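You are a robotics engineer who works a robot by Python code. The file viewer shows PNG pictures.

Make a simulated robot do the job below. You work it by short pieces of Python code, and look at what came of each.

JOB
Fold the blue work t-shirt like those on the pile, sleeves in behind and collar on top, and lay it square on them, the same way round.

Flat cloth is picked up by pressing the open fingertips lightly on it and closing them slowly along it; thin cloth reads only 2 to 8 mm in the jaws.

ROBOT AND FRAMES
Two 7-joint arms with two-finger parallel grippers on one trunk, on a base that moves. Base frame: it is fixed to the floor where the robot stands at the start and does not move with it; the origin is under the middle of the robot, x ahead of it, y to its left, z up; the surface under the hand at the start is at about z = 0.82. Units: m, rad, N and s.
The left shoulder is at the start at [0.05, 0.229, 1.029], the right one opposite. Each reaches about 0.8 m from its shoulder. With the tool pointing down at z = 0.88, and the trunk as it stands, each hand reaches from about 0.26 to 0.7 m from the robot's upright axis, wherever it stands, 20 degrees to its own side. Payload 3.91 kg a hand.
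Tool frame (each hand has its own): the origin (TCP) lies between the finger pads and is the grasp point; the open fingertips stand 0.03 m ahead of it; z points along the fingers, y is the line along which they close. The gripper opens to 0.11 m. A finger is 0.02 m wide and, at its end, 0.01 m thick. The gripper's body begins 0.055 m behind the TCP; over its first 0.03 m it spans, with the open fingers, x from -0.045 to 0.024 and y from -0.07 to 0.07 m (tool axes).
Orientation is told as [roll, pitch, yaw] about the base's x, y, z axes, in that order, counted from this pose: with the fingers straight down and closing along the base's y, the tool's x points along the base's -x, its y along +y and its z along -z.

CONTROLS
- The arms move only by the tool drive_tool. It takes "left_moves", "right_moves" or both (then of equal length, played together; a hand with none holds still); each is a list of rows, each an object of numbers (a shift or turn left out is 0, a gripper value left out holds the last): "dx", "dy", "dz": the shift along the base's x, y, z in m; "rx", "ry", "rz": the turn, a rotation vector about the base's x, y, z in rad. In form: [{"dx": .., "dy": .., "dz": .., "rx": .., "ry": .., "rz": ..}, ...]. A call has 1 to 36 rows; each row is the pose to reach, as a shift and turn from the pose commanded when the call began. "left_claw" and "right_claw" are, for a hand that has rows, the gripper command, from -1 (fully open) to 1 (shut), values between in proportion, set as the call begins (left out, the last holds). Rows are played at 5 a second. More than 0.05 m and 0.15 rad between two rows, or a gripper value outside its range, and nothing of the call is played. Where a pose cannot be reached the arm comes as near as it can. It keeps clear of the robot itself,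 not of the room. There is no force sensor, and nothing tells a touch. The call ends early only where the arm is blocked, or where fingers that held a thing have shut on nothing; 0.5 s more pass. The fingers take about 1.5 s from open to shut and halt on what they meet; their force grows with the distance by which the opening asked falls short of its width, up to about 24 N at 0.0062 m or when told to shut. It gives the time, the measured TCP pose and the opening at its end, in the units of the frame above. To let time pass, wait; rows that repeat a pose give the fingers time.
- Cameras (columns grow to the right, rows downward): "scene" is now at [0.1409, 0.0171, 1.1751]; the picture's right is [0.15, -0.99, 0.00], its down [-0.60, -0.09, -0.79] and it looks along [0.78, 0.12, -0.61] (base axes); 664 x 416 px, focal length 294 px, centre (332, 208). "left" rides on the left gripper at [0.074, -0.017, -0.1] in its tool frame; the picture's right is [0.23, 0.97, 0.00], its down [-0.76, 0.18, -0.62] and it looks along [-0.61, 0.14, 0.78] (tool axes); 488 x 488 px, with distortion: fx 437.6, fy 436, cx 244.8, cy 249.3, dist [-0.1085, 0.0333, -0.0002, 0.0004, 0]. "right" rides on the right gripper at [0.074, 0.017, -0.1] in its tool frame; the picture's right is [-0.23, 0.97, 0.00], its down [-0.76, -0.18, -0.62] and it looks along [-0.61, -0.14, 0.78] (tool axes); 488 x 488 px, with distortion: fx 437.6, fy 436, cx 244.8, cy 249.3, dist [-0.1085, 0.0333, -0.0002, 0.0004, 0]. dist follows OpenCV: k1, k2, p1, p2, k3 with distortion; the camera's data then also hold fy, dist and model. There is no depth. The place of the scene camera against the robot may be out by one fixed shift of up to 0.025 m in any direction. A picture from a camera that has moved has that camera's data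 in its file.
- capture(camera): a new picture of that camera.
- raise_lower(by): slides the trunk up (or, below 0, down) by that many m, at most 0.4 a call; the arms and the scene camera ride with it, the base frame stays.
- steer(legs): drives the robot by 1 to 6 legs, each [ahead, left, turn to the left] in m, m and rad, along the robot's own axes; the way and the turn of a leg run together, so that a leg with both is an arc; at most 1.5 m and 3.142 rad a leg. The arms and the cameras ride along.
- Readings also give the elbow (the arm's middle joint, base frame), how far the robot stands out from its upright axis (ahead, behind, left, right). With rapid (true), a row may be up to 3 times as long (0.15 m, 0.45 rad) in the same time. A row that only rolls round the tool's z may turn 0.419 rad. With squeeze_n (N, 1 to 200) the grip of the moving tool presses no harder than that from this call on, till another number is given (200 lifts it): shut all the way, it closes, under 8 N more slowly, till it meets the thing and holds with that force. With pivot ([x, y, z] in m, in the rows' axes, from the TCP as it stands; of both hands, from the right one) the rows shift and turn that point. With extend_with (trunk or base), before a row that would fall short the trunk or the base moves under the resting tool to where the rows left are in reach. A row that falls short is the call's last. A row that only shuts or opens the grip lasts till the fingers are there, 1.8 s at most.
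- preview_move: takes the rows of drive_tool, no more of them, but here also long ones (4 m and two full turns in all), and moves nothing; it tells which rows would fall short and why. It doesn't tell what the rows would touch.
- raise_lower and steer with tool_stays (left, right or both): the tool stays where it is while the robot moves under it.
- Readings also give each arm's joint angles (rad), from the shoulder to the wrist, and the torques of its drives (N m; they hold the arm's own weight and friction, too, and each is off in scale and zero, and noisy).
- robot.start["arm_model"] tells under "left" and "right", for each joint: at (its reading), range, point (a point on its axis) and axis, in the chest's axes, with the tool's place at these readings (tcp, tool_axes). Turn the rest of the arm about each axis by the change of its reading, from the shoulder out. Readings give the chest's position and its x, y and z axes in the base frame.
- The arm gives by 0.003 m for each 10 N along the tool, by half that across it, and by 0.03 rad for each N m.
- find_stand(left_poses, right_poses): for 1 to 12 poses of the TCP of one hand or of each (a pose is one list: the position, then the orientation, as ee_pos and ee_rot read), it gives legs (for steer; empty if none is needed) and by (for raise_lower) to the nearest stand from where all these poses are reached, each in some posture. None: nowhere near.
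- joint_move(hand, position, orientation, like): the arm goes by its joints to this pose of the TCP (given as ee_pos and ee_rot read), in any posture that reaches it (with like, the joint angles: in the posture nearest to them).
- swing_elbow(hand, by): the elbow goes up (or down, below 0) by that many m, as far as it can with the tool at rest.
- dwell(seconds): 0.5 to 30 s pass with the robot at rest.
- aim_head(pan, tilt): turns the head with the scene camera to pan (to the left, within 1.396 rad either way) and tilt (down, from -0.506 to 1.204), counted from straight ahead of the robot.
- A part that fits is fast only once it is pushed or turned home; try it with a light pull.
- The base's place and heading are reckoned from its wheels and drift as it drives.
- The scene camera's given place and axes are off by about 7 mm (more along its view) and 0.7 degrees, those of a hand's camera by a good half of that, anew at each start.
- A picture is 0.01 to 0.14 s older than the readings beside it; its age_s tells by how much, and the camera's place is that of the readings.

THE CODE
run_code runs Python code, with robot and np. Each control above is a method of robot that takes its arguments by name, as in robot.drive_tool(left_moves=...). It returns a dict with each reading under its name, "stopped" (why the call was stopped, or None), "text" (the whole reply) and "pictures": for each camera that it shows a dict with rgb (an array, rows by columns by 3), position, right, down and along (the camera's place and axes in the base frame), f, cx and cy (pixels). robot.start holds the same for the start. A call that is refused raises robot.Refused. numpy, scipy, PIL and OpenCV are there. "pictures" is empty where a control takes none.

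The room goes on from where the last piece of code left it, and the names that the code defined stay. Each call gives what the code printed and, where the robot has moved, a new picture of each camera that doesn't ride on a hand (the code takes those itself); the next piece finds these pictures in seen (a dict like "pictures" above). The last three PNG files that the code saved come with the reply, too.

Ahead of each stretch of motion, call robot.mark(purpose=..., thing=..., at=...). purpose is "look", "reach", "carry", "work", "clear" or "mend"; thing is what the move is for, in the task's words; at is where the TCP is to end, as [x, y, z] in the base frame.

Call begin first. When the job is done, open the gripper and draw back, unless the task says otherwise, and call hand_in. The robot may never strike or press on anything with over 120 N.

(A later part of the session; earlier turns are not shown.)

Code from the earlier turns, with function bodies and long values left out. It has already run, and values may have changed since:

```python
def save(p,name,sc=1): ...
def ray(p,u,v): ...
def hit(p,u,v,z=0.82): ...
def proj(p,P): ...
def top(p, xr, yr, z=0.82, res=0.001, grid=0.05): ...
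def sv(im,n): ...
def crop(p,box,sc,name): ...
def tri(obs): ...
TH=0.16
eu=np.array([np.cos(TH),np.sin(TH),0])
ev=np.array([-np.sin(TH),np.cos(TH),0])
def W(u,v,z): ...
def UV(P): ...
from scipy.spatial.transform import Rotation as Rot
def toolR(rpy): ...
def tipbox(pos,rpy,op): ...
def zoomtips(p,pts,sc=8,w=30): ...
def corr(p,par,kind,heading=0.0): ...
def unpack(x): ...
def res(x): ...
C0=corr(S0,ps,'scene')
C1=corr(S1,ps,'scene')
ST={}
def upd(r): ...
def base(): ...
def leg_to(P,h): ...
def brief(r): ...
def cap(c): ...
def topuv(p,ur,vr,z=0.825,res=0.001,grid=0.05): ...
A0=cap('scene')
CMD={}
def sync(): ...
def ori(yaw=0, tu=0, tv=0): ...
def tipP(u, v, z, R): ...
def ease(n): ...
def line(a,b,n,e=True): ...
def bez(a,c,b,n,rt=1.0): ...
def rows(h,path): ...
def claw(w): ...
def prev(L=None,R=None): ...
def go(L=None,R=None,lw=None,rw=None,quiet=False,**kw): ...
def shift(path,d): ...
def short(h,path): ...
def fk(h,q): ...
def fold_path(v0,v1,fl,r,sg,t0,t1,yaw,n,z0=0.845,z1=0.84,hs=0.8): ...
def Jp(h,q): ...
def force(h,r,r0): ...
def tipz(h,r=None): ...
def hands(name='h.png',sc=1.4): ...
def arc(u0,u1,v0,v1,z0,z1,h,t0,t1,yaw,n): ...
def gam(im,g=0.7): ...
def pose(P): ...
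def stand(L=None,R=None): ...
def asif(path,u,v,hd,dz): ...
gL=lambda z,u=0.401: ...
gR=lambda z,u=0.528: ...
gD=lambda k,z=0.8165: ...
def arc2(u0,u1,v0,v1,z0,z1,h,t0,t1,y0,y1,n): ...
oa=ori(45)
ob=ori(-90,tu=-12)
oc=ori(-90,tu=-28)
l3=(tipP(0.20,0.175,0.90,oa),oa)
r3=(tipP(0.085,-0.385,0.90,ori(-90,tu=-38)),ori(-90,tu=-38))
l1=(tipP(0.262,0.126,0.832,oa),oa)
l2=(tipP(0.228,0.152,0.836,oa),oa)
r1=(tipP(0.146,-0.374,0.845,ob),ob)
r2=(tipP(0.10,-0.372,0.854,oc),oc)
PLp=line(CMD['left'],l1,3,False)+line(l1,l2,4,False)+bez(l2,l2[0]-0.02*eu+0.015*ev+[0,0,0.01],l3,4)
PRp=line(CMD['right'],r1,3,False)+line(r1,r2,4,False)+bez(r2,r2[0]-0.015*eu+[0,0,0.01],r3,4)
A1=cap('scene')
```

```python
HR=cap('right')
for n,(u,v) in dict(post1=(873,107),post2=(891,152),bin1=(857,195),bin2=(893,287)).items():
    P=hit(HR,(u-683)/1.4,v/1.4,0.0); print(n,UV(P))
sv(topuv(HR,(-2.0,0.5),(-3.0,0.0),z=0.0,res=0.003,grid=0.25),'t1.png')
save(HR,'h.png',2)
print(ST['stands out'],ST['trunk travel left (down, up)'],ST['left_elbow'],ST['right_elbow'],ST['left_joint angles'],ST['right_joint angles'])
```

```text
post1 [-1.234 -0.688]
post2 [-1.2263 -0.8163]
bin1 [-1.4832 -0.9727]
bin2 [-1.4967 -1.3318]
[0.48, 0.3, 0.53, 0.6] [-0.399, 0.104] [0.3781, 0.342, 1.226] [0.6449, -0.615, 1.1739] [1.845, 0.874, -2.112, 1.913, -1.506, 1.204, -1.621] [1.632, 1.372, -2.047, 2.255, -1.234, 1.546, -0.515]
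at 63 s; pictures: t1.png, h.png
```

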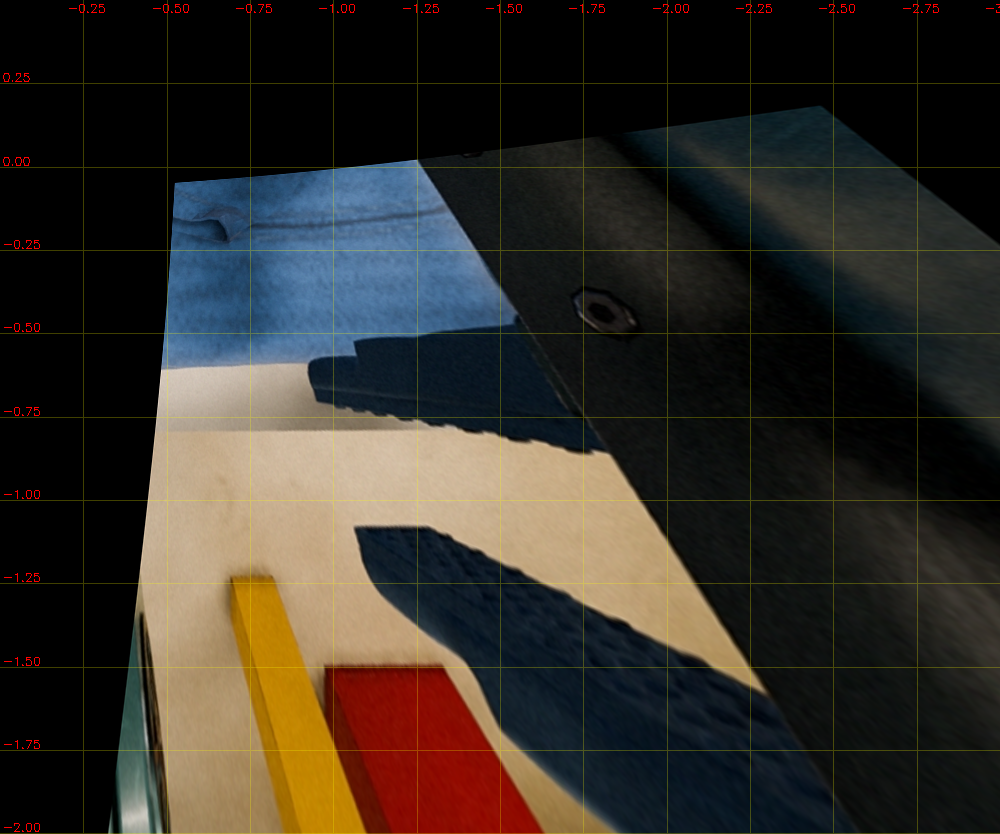

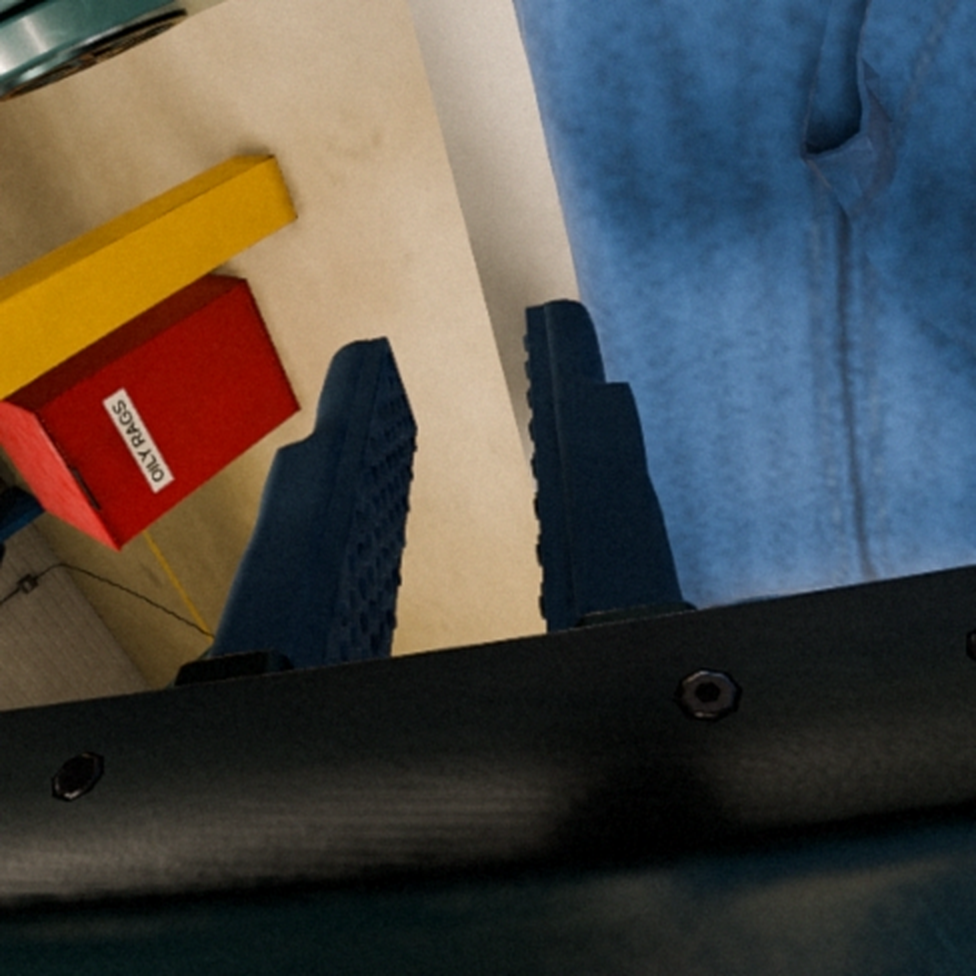

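```python
def P_(u,v,z,yaw,tu=0,tv=0):
    R=ori(yaw,tu,tv); return (tipP(u,v,z,R),R)
def both(L,R): return robot.preview_move(left_moves=rows('left',L),right_moves=rows('right',R))['text']
def seqD(u,yaw,ymid):
    return [P_(u,-0.40,0.93,ymid),P_(u,-0.49,0.87,yaw),P_(u,-0.49,0.825,yaw),P_(u,-0.43,0.98,yaw),P_(u,-0.31,1.07,yaw,tv=-10),P_(u,-0.2,0.97,yaw,tv=-15),P_(u,-0.15,0.84,yaw,tv=-20),P_(u,-0.10,0.85,yaw,tv=-10),P_(u,-0.15,0.83,yaw),P_(u,-0.28,1.05,yaw),P_(u,-0.36,1.18,yaw)]
for u0 in (-0.2,-0.24):
  for hd in (-5,-20):
    for v0 in (-0.31,-0.26):
      for dz in (0.05,):
        t=both(asif(seqD(0.295,180,120),u0,v0,hd,dz),asif(seqD(0.085,-180,-140),u0,v0,hd,dz))
        print(u0,hd,v0,dz,[x[:120] for x in t.split('\n')])
```

```text
-0.2 -5 -0.31 0.05 ['left hand would fall short: row 3 (row 3: joint 2 at its end (1 is at the shoulder); short by 0.034 m and 0.0 rad; anoth', 'right hand would fall short: row 7, 8, 9 (row 7: joint 2 at its end (1 is at the shoulder); short by 0.1 m and 0.07 rad;']
-0.2 -5 -0.26 0.05 ['left hand would fall short: row 2, 3, 4 (row 2: joint 2 at its end (1 is at the shoulder); short by 0.051 m and 0.489 ra', "right hand would fall short: row 7, 8 (row 7: the arm would meet the robot's body; short by 0.009 m and 0.0 rad; another"]
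-0.2 -20 -0.31 0.05 ['right hand would fall short: row 6, 7, 8, 9, 10 (row 6: joint 2 at its end (1 is at the shoulder); short by 0.071 m and ']
-0.2 -20 -0.26 0.05 ['right hand would fall short: row 6, 7, 8, 9 (row 6: joint 2 at its end (1 is at the shoulder); short by 0.011 m and 0.01']
-0.24 -5 -0.31 0.05 ['left hand would fall short: row 2, 3, 4 (row 2: joint 2 at its end (1 is at the shoulder); short by 0.032 m and 0.314 ra', 'right hand would fall short: row 7, 8, 9 (row 7: joint 2 at its end (1 is at the shoulder); short by 0.101 m and 0.07 ra']
-0.24 -5 -0.26 0.05 ['left hand would fall short: row 2, 3, 4 (row 2: joint 2 at its end (1 is at the shoulder); short by 0.084 m and 0.803 ra', 'right hand would fall short: row 7, 8 (row 7: joint 2 at its end (1 is at the shoulder); short by 0.01 m and 0.0 rad; an']
-0.24 -20 -0.31 0.05 ['right hand would fall short: row 6, 7, 8, 9, 10 (row 6: joint 2 at its end (1 is at the shoulder); short by 0.075 m and ']
-0.24 -20 -0.26 0.05 ['left hand would fall short: row 3 (row 3: joint 2 at its end (1 is at the shoulder); short by 0.023 m and 0.0 rad; anoth', 'right hand would fall short: row 6, 7, 8, 9 (row 6: joint 2 at its end (1 is at the shoulder); short by 0.016 m and 0.01']
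at 63 s; pictures: scene
```

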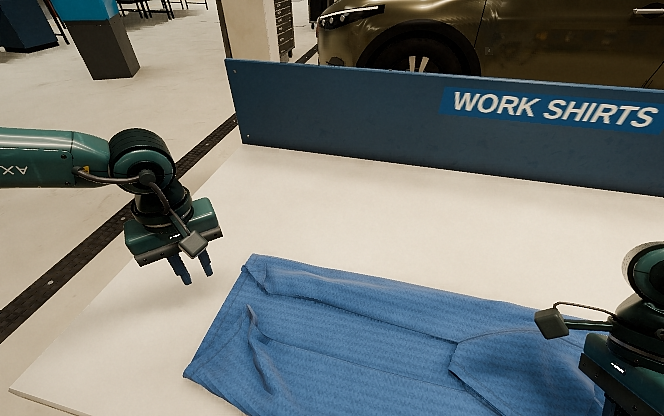

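```python
print('right front foot',UV(hit(C1,445,269,0.0)), 'next table foot',UV(hit(C1,458,256,0.0)))
for z in (0.79,):
    print('left leg top',[UV(hit(C0,u,v,z)) for u,v in[(165,279),(200,278)]],[UV(hit(A0,u,v,z)) for u,v in[(15,328),(70,328)]])
print('left leg tri',[ (UV(hit(C0,240,414,z)),UV(hit(A0,160,414,z)),z) for z in (0.2,0.3,0.4,0.5,0.6)])
def seqD(u,yaw,ymid):
    return [P_(u,-0.40,0.93,ymid),P_(u,-0.49,0.87,yaw),P_(u,-0.49,0.825,yaw),P_(u,-0.44,0.96,yaw),P_(u,-0.35,1.05,yaw),P_(u,-0.26,0.96,yaw),P_(u,-0.22,0.84,yaw),P_(u,-0.16,0.85,yaw),P_(u,-0.22,0.83,yaw),P_(u,-0.30,1.05,yaw),P_(u,-0.36,1.18,yaw)]
for u0 in (-0.2,-0.24):
  for hd in (-20,-30):
    for v0 in (-0.28,-0.25,-0.22):
      for dz in (0.05,):
        t=both(asif(seqD(0.295,180,120),u0,v0,hd,dz),asif(seqD(0.085,-180,-140),u0,v0,hd,dz))
        print(u0,hd,v0,dz,[x[:120] for x in t.split('\n')])
# the pile
for tu,u in ((50,0.6),(50,0.55),(0,0.33)):
    z=1.165 if tu else 0.89
    print(stand([P_(u,-0.98,z,261,tu=tu),P_(0.35,-0.95,0.89,261)],[P_(u-0.03,-1.19,z,-99,tu=tu),P_(0.32,-1.155,0.89,-99)]))
```

```text
right front foot [ 0.0649 -1.245 ] next table foot [ 0.0651 -1.393 ]
left leg top [array([0.0004, 0.3376]), array([0.002 , 0.2828])] [array([0.0011, 0.2887]), array([0.0011, 0.2182])]
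left leg tri [(array([0.0056, 0.3304]), array([0.0555, 0.3522]), 0.2), (array([-0.0267,  0.3039]), array([0.0305, 0.3029]), 0.3), (array([-0.059 ,  0.2774]), array([0.0055, 0.2536]), 0.4), (array([-0.0913,  0.2509]), array([-0.0195,  0.2044]), 0.5), (array([-0.1236,  0.2244]), array([-0.0445,  0.1551]), 0.6)]
-0.2 -20 -0.28 0.05 ["right hand would fall short: row 8 (row 8: the arm would meet the robot's body; short by 0.01 m and 0.0 rad; another pos"]
-0.2 -20 -0.25 0.05 ['every row is in reach']
-0.2 -20 -0.22 0.05 ['left hand would fall short: row 3 (row 3: joint 2 at its end (1 is at the shoulder); short by 0.034 m and 0.0 rad; anoth']
-0.2 -30 -0.28 0.05 ["right hand would fall short: row 8, 9 (row 8: the arm would meet the robot's body; short by 0.06 m and 0.0 rad; another "]
-0.2 -30 -0.25 0.05 ["right hand would fall short: row 8 (row 8: the arm would meet the robot's body; short by 0.028 m and 0.0 rad; another po"]
-0.2 -30 -0.22 0.05 ['every row is in reach']
-0.24 -20 -0.28 0.05 ["right hand would fall short: row 8 (row 8: the arm would meet the robot's body; short by 0.018 m and 0.0 rad; another po"]
-0.24 -20 -0.25 0.05 ['left hand would fall short: row 2, 3 (row 2: joint 2 at its end (1 is at the shoulder); short by 0.003 m and 0.017 rad; ']
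-0.24 -20 -0.22 0.05 ['left hand would fall short: row 2, 3, 4 (row 2: joint 2 at its end (1 is at the shoulder); short by 0.032 m and 0.314 ra']
-0.24 -30 -0.28 0.05 ["right hand would fall short: row 7, 8, 9 (row 7: the arm would meet the robot's body; short by 0.024 m and 0.0 rad; anot"]
-0.24 -30 -0.25 0.05 ['right hand would fall short: row 8, 9 (row 8: joint 2 at its end (1 is at the shoulder); short by 0.041 m and 0.0 rad; a']
-0.24 -30 -0.22 0.05 ['right hand would fall short: row 8 (row 8: joint 2 at its end (1 is at the shoulder); short by 0.01 m and 0.0 rad; anoth']
None
(array([-0.128, -0.919]), -1, 0.0)
(array([-0.128, -0.919]), -1, -0.1)
at 63 s; pictures: scene
```

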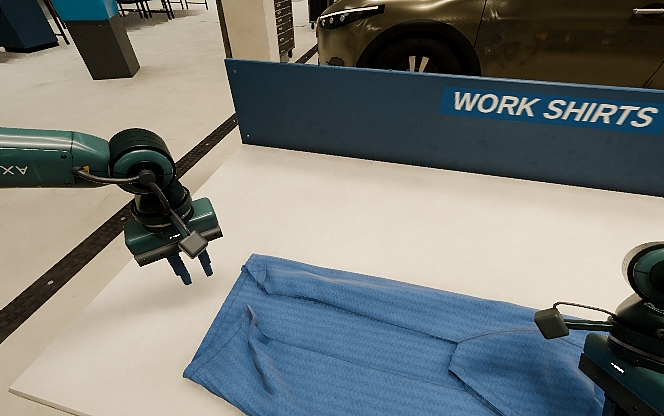

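```python
robot.mark(purpose='reach',thing='shoulders of the blue t-shirt',at=list(tipP(0.295,-0.49,0.86,ori(180))))
upd(robot.raise_lower(by=0.05))
brief(robot.steer(legs=[leg_to(W(-0.21,-0.26,0),TH-np.radians(20))])); sync()
upd(robot.aim_head(pan=-0.25,tilt=0.8))
A1=cap('scene'); sv(topuv(A1,(-0.05,0.75),(-1.35,0.2),z=0.826,res=0.0011),'t0.png'); save(A1,'s1.png',2)
```

```text
stopped None t 66.8 base [ 0.2858 -0.2893 -0.172 ] [-0.2131 -0.2586]
left uvz [ 0.2716 -0.1756] 0.9789 rot [0.0, 0.005, 0.374] op 0.0222 tq [12.5, -0.31, 6.11, -2.02, 0.09, 0.02, 0.07]
right uvz [-0.1125 -0.5943] 0.9726 rot [-0.661, 0.0, -1.982] op 0.0224 tq [6.49, -1.34, 3.96, 1.4, 0.45, 0.44, -0.02]
at 68 s; pictures: scene, t0.png, s1.png
```

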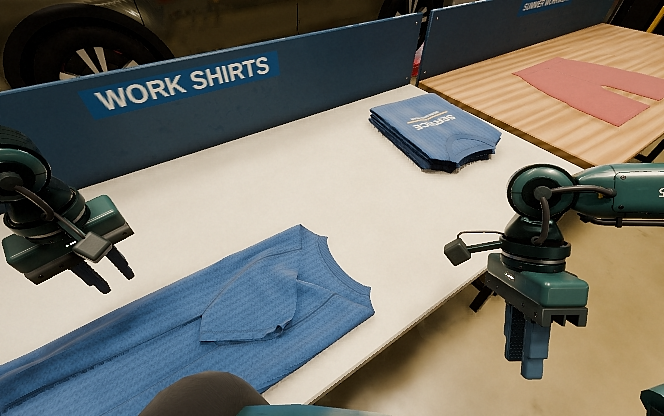

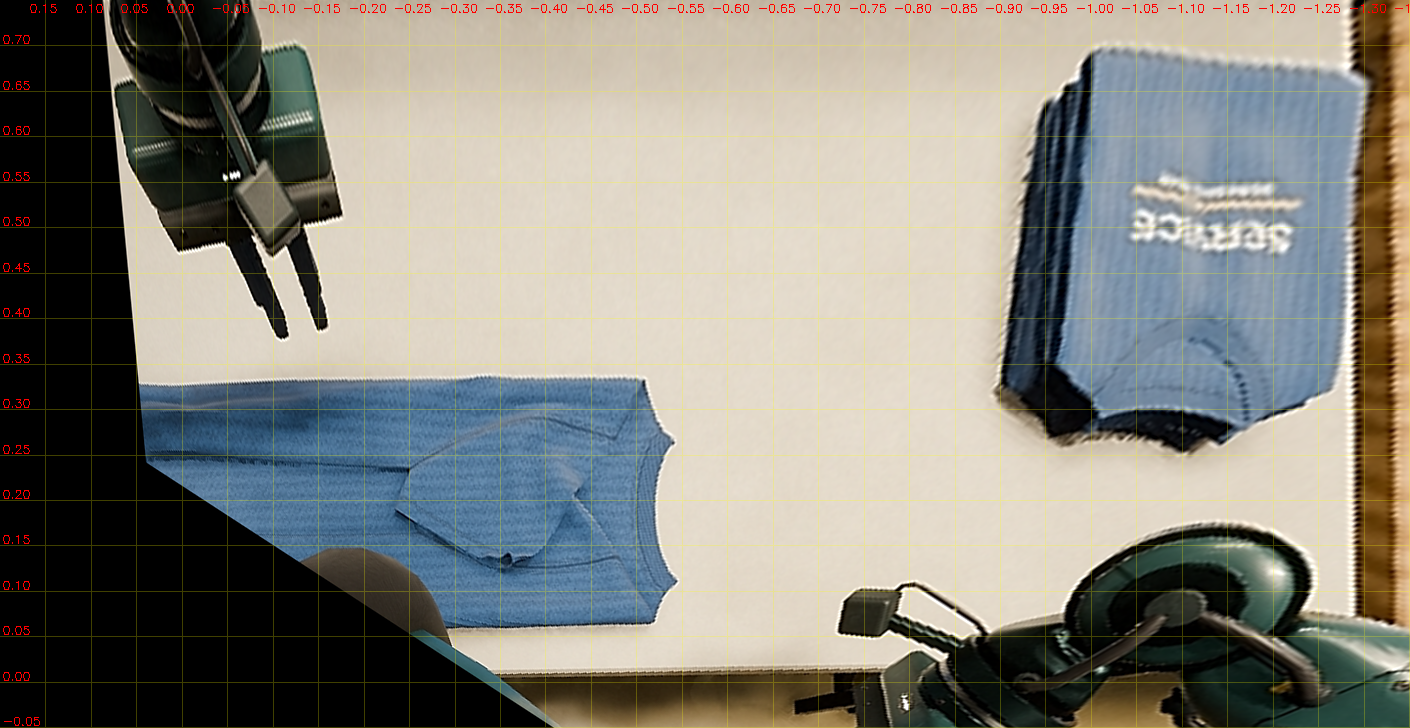

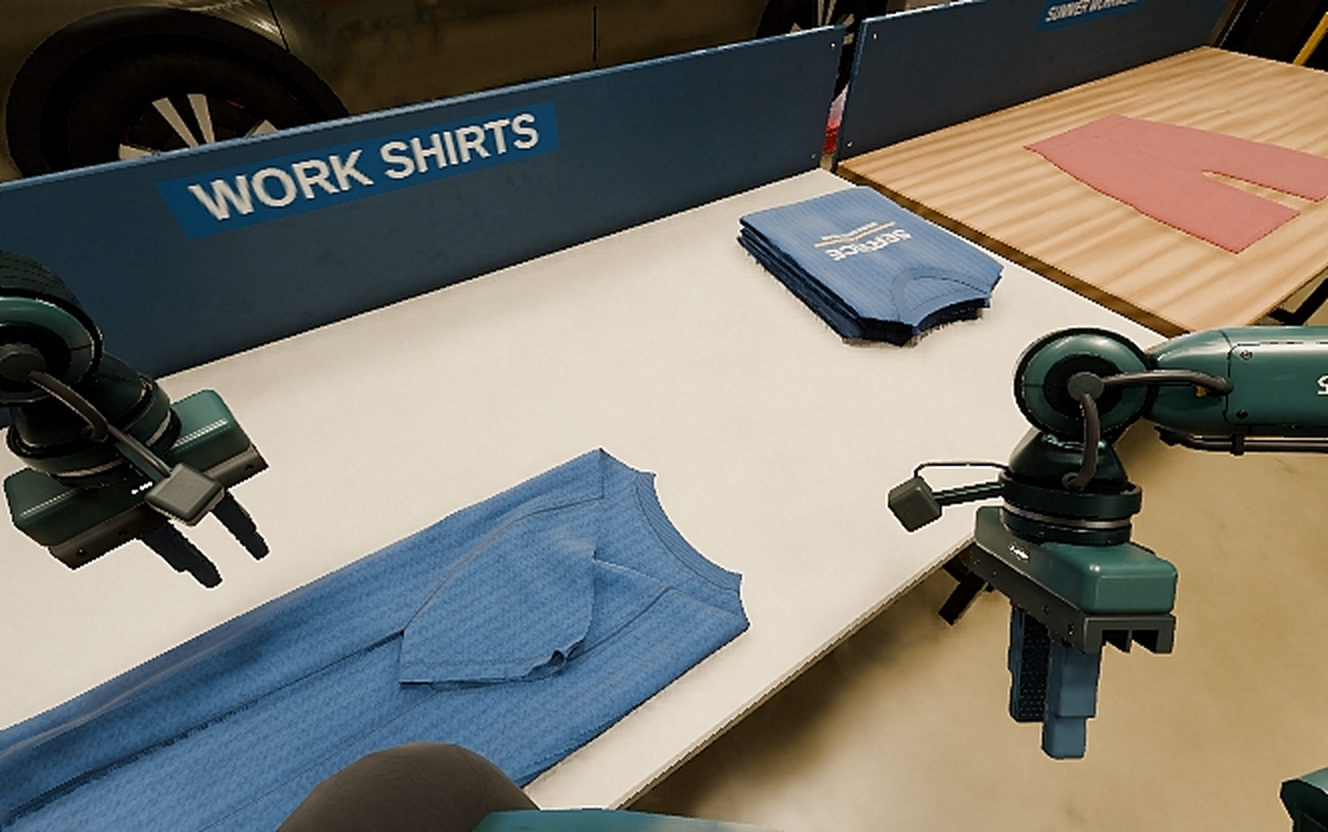

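```python
PV=A1
sv(topuv(PV,(0.15,0.75),(-1.3,-0.8),z=0.868,res=0.0006),'t0.png')
crop(PV,(360,80,510,185),8,'c.png')
sv(topuv(PV,(0.0,0.4),(-0.6,-0.2),z=0.826,res=0.0005,grid=0.02),'t1.png')
```

```text
at 68 s; pictures: t0.png, c.png, t1.png
```

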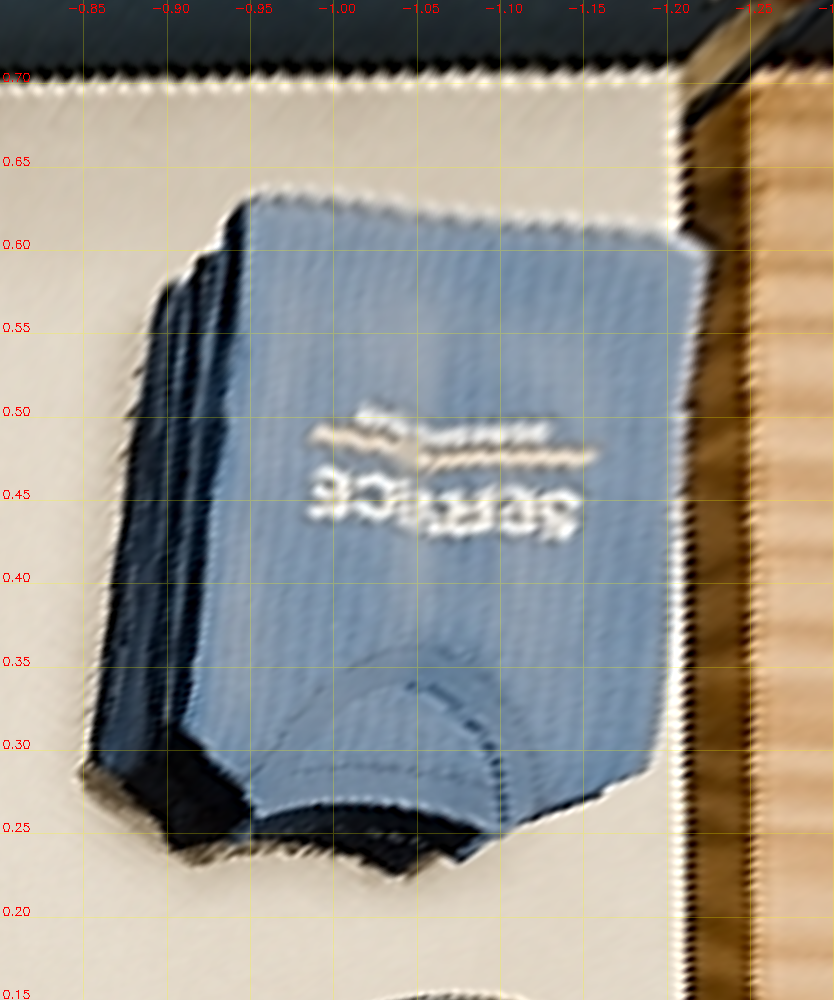

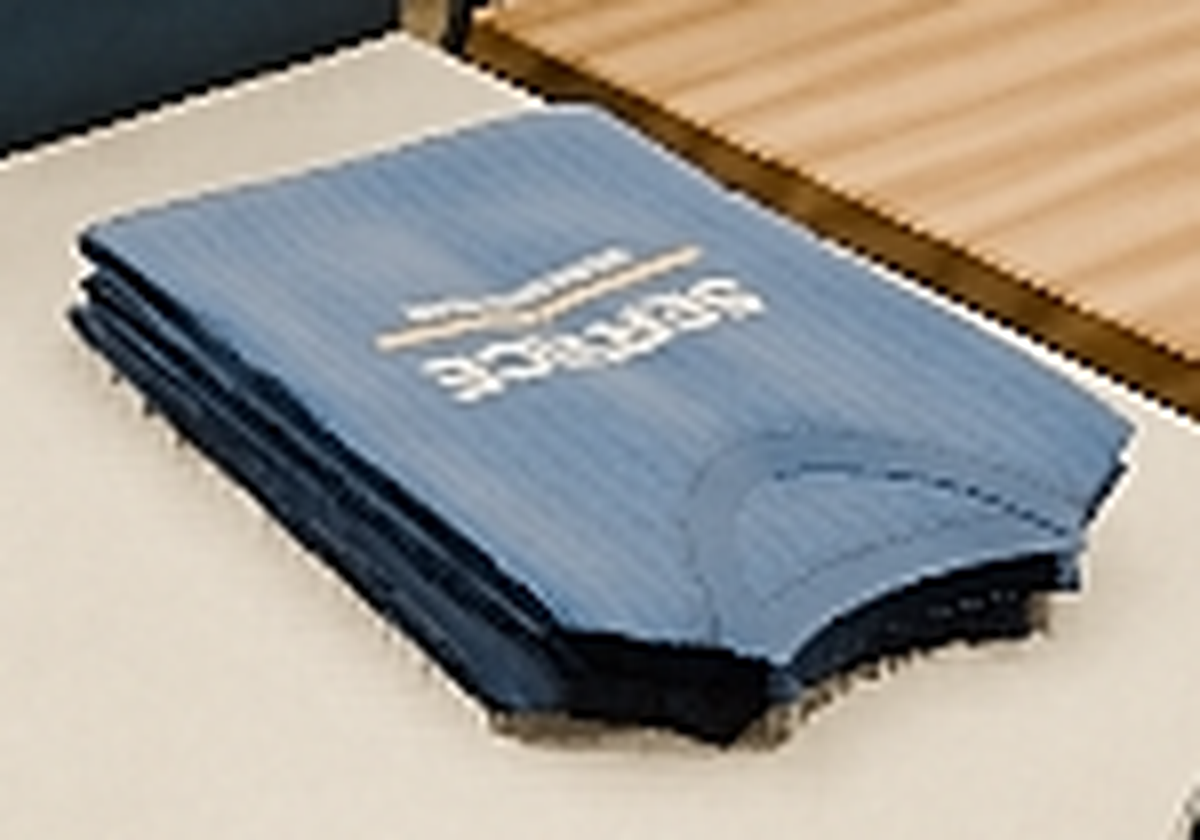

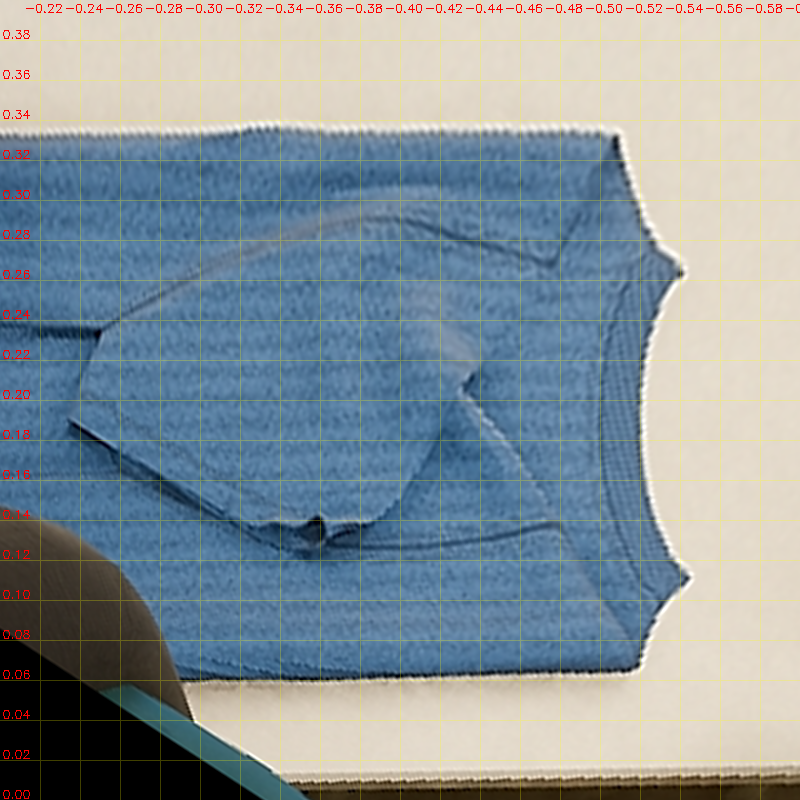

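```python
def st(h): # present commanded tip u,v,z
    p,R=CMD[h]; t=p+R.apply([0,0,-0.03]); return np.r_[UV(t),t[2]]
def curve(a,c,b,ya,yb,n,tua=0,tub=0,tva=0,tvb=0,rt=1.0,R0=None):
    out=[]; a,c,b=map(np.array,(a,c,b))
    E=(R0*ori(ya,tua,tva).inv()).as_rotvec() if R0 is not None else np.zeros(3)
    for i,t in enumerate(ease(n)):
        p=(1-t)**2*a+2*t*(1-t)*c+t*t*b; k=min(1,(i+1)/n/rt)
        R=Rot.from_rotvec(E*(1-k))*ori(ya+(yb-ya)*k,tua+(tub-tua)*k,tva+(tvb-tva)*k)
        out.append((tipP(*p,R),R))
    return out
PLp=curve(st('left'),(0.312,-0.468,0.95),(0.312,-0.468,0.848),12.3,180,22,rt=0.95,R0=CMD['left'][1])
PRp=curve(st('right'),(0.08,-0.48,0.96),(0.086,-0.477,0.852),-123,-180,22,rt=0.8,R0=CMD['right'][1])
print(both(PLp,PRp))
go(PLp,PRp,lw=0.046,rw=0.046)
ref=dict(ST)
HL,HR=hands()
sv(np.hstack([topuv(HL,(0.2,0.42),(-0.58,-0.38),z=0.824,res=0.0004,grid=0.02),topuv(HR,(-0.02,0.2),(-0.58,-0.38),z=0.829,res=0.0004,grid=0.02)]),'t1.png')
```

```text
every row is in reach
stopped None t 72.7 base [ 0.2857 -0.2896 -0.173 ] [-0.2133 -0.2589]
left uvz [ 0.3118 -0.4691] 0.8777 rot [0.002, -0.005, -2.984] op 0.0464 tq [16.76, -0.19, 2.73, -3.52, -0.05, 0.08, 0.09]
right uvz [ 0.0859 -0.4778] 0.8818 rot [-0.003, 0.003, -2.983] op 0.0464 tq [12.44, -0.17, 4.98, 1.86, -0.11, 0.02, -0.05]
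  left meas-cmd [-0.0001 -0.0011 -0.0003]
  right meas-cmd [ 0.     -0.0008 -0.0002]
at 73 s; pictures: scene, h.png, t1.png
```

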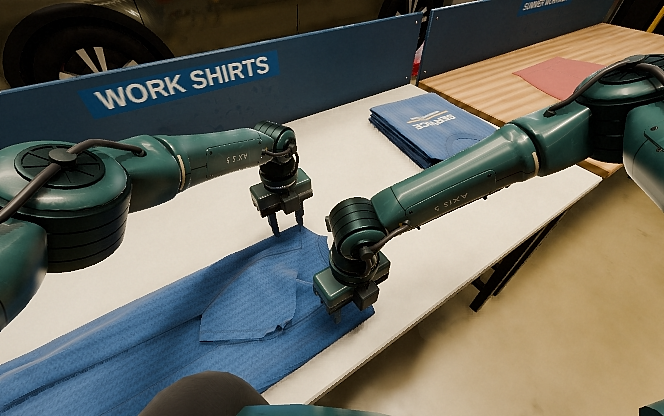

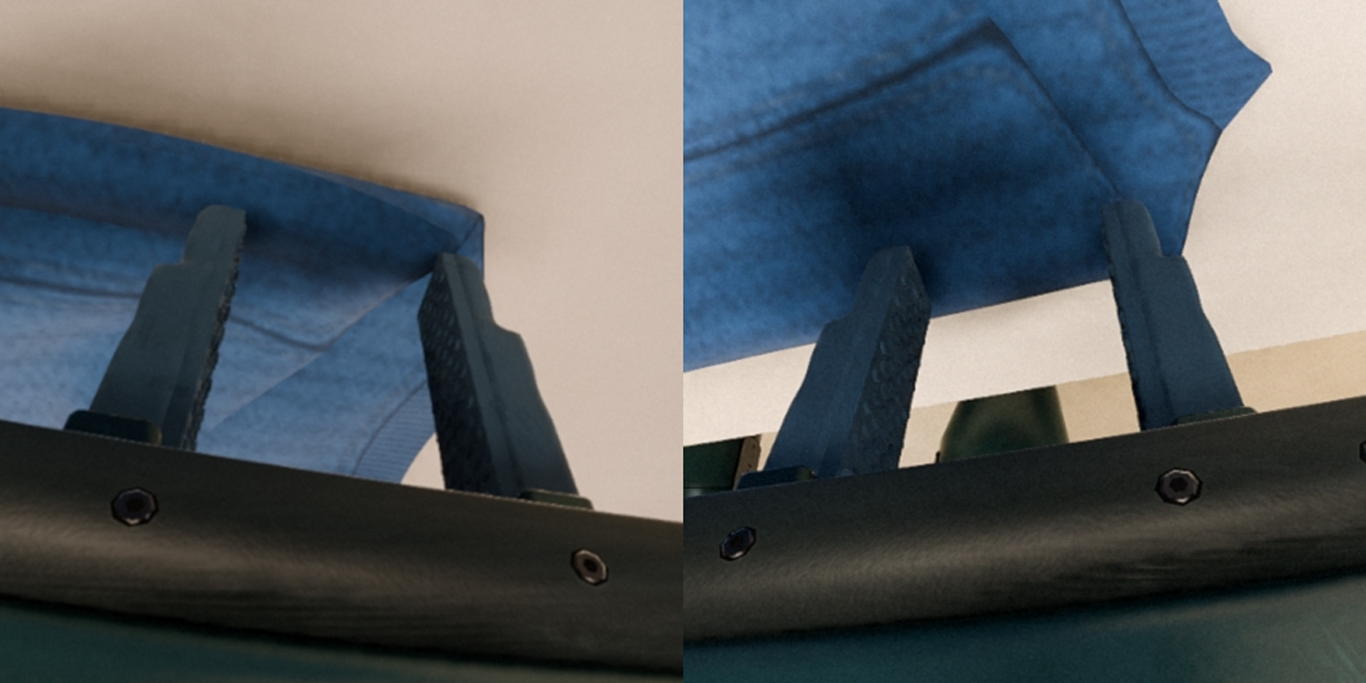

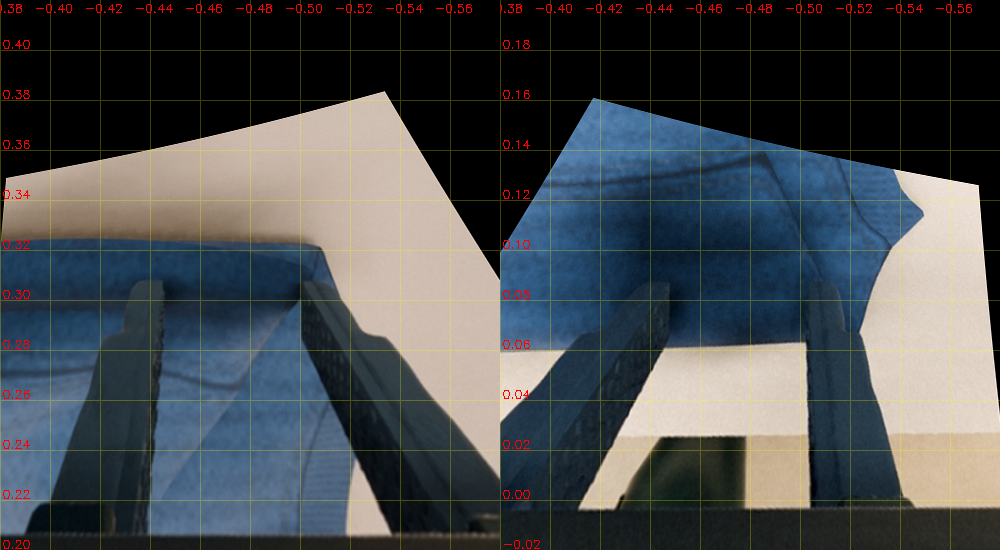

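```python
gL=lambda k,z=0.818:P_(0.306,-0.466+k,z,180); gR=lambda k,z=0.823:P_(0.086,-0.476+k,z,-180)
r=go(line(CMD['left'],gL(0),5),line(CMD['right'],gR(0),5))
for h in('left','right'): print(h,force(h,r,ref),tipz(h))
HL,HR=hands()
```

```text
stopped None t 74.2 base [ 0.2857 -0.2896 -0.173 ] [-0.2133 -0.2589]
left uvz [ 0.3068 -0.4673] 0.852 rot [0.003, 0.0, -2.988] op 0.0462 tq [12.01, -0.48, 1.5, -2.92, 0.06, 0.19, 0.16]
right uvz [ 0.0854 -0.4772] 0.8558 rot [-0.003, 0.005, -2.983] op 0.0462 tq [9.54, -0.94, 3.18, 1.57, -0.04, -0.05, -0.02]
  left meas-cmd [ 0.001  -0.0012  0.004 ]
  right meas-cmd [-0.0004 -0.0013  0.0028]
left [-0.283   0.9505  9.4398] 0.8220001349998988
right [ 0.5084 -1.9491  8.9638] 0.82580050999743
at 74 s; pictures: scene, h.png
```

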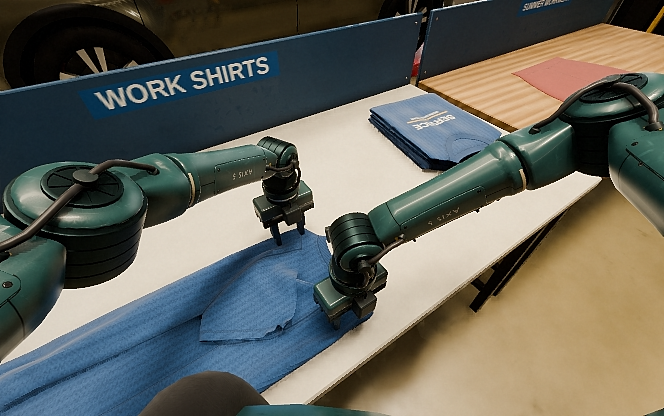

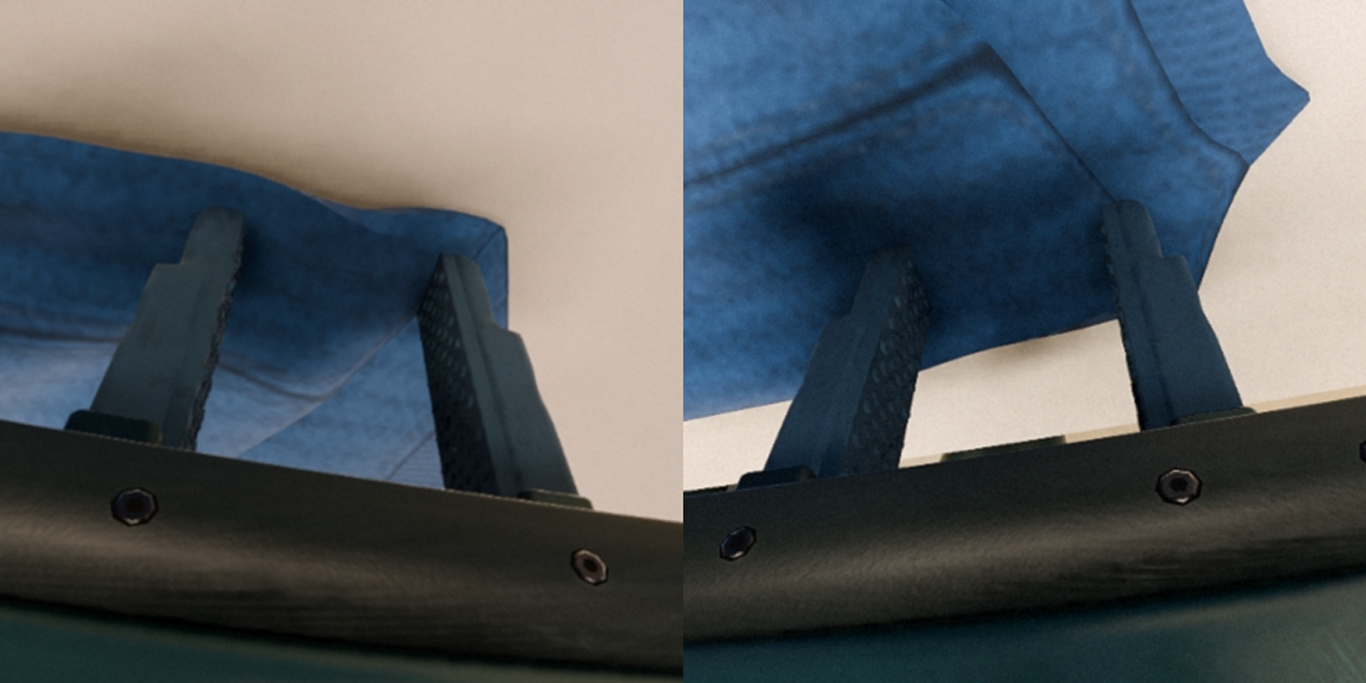

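```python
robot.mark(purpose='work',thing='pinch both shoulders of the blue t-shirt',at=list(gL(0.02)[0]))
go(line(CMD['left'],gL(0.0105,0.8185),2,False),line(CMD['right'],gR(0.0105,0.823),2,False),lw=0.025,rw=0.025,quiet=True)
hands('h1.png')
go(line(CMD['left'],gL(0.019,0.8185),2,False)+[gL(0.019,0.8185)],line(CMD['right'],gR(0.019,0.823),2,False)+[gR(0.019,0.823)],lw=0,rw=0)
HL,HR=hands()
```

```text
left meas-cmd [ 0.0002 -0.0018  0.0036]
stopped None t 75.9 base [ 0.2857 -0.2896 -0.173 ] [-0.2133 -0.2589]
left uvz [ 0.3056 -0.4496] 0.8522 rot [0.002, 0.001, -2.979] op 0.0068 tq [14.05, 0.97, 1.5, -3.92, -0.3, 0.55, 0.14]
right uvz [ 0.0862 -0.4576] 0.8561 rot [0.0, 0.01, -2.979] op 0.0074 tq [8.96, -1.25, 3.26, 1.79, 0.01, -0.16, 0.01]
  left meas-cmd [-0.     -0.0027  0.0037]
  right meas-cmd [ 0.0003 -0.0005  0.0031]
at 76 s; pictures: scene, h1.png, h.png
```

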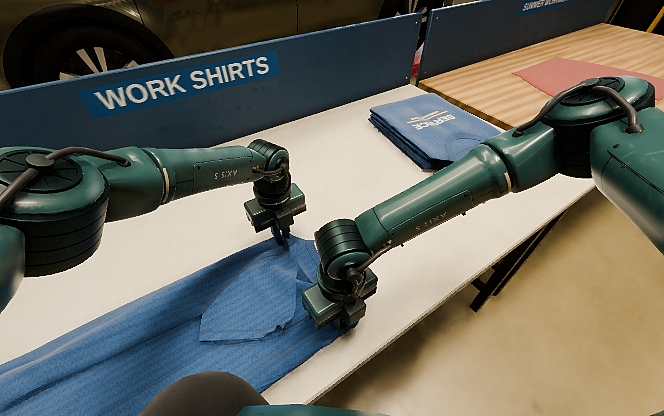

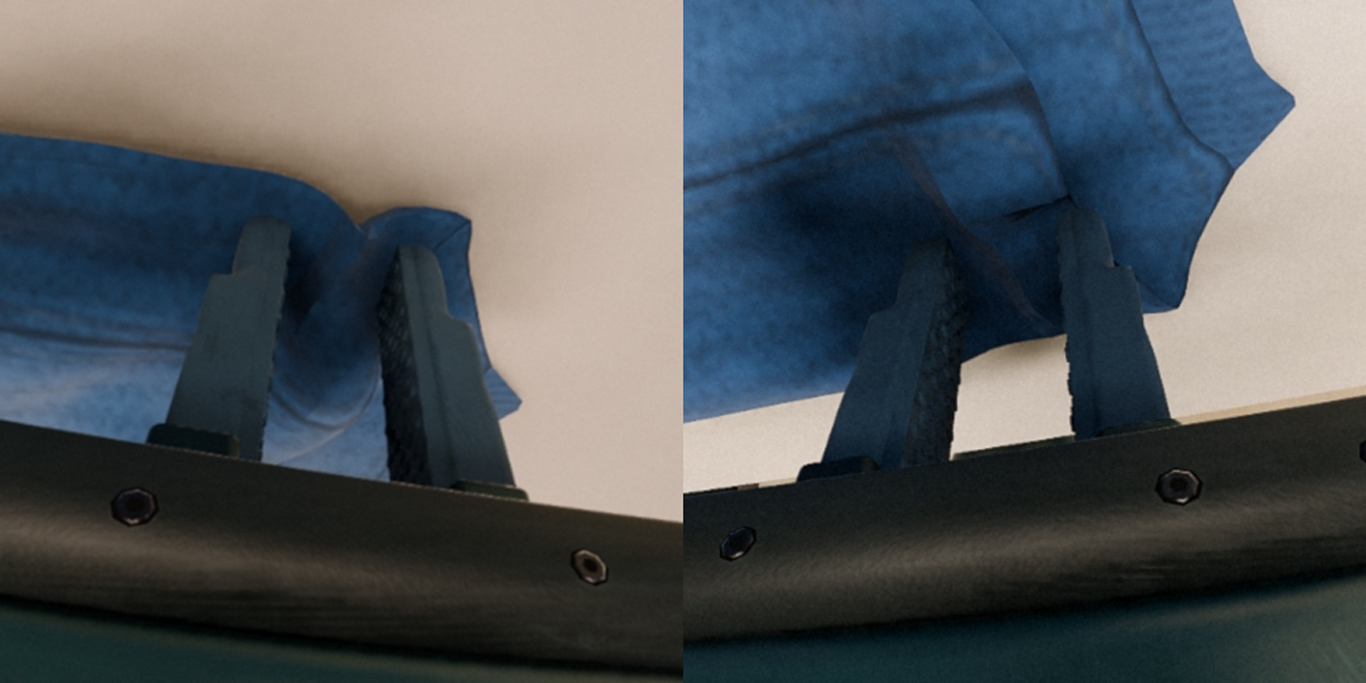

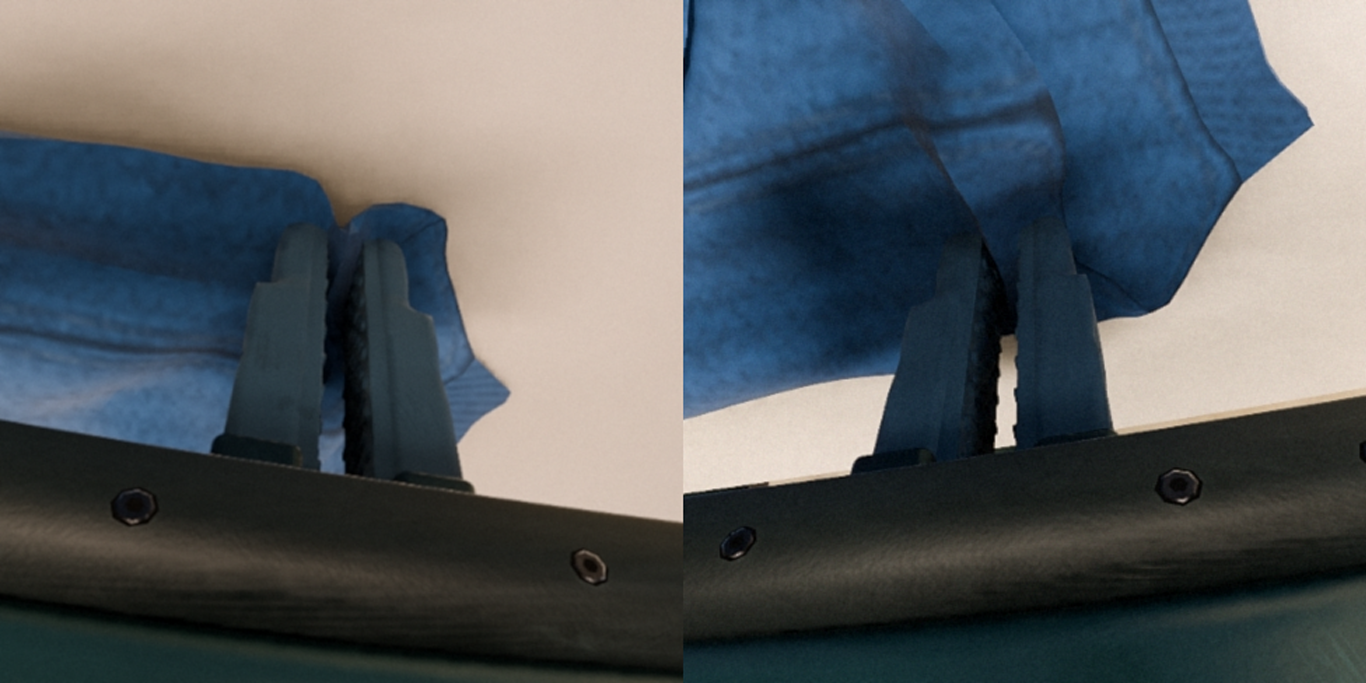

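```python
robot.mark(purpose='work',thing='fold the collar end over to the hem',at=list(P_(0.306,-0.44,1.075,180)[0]))
PLp=line(CMD['left'],P_(0.307,-0.437,1.072,180),16); PRp=line(CMD['right'],P_(0.085,-0.447,1.077,-180),16)
print(both(PLp,PRp))
go(PLp,PRp)
upd(robot.aim_head(pan=0.4,tilt=0.85))
A1=cap('scene'); sv(topuv(A1,(-0.05,0.5),(-0.65,0.3),z=0.825,res=0.0008),'t0.png'); save(A1,'s1.png',2)
hands();
```

```text
every row is in reach
stopped None t 80.0 base [ 0.2857 -0.2896 -0.173 ] [-0.2133 -0.2589]
left uvz [ 0.3066 -0.4383] 1.1026 rot [0.0, 0.0, -2.984] op 0.0068 tq [16.09, 2.3, 4.78, -4.75, -0.01, 0.19, 0.07]
right uvz [ 0.0847 -0.4479] 1.1069 rot [-0.002, -0.004, -2.979] op 0.003 tq [11.31, -1.05, 5.26, -1.46, -0.09, 0.07, -0.03]
  left meas-cmd [-0.0002 -0.0014  0.0006]
  right meas-cmd [-0.0001 -0.001  -0.0001]
at 82 s; pictures: scene, t0.png, s1.png, h.png
```

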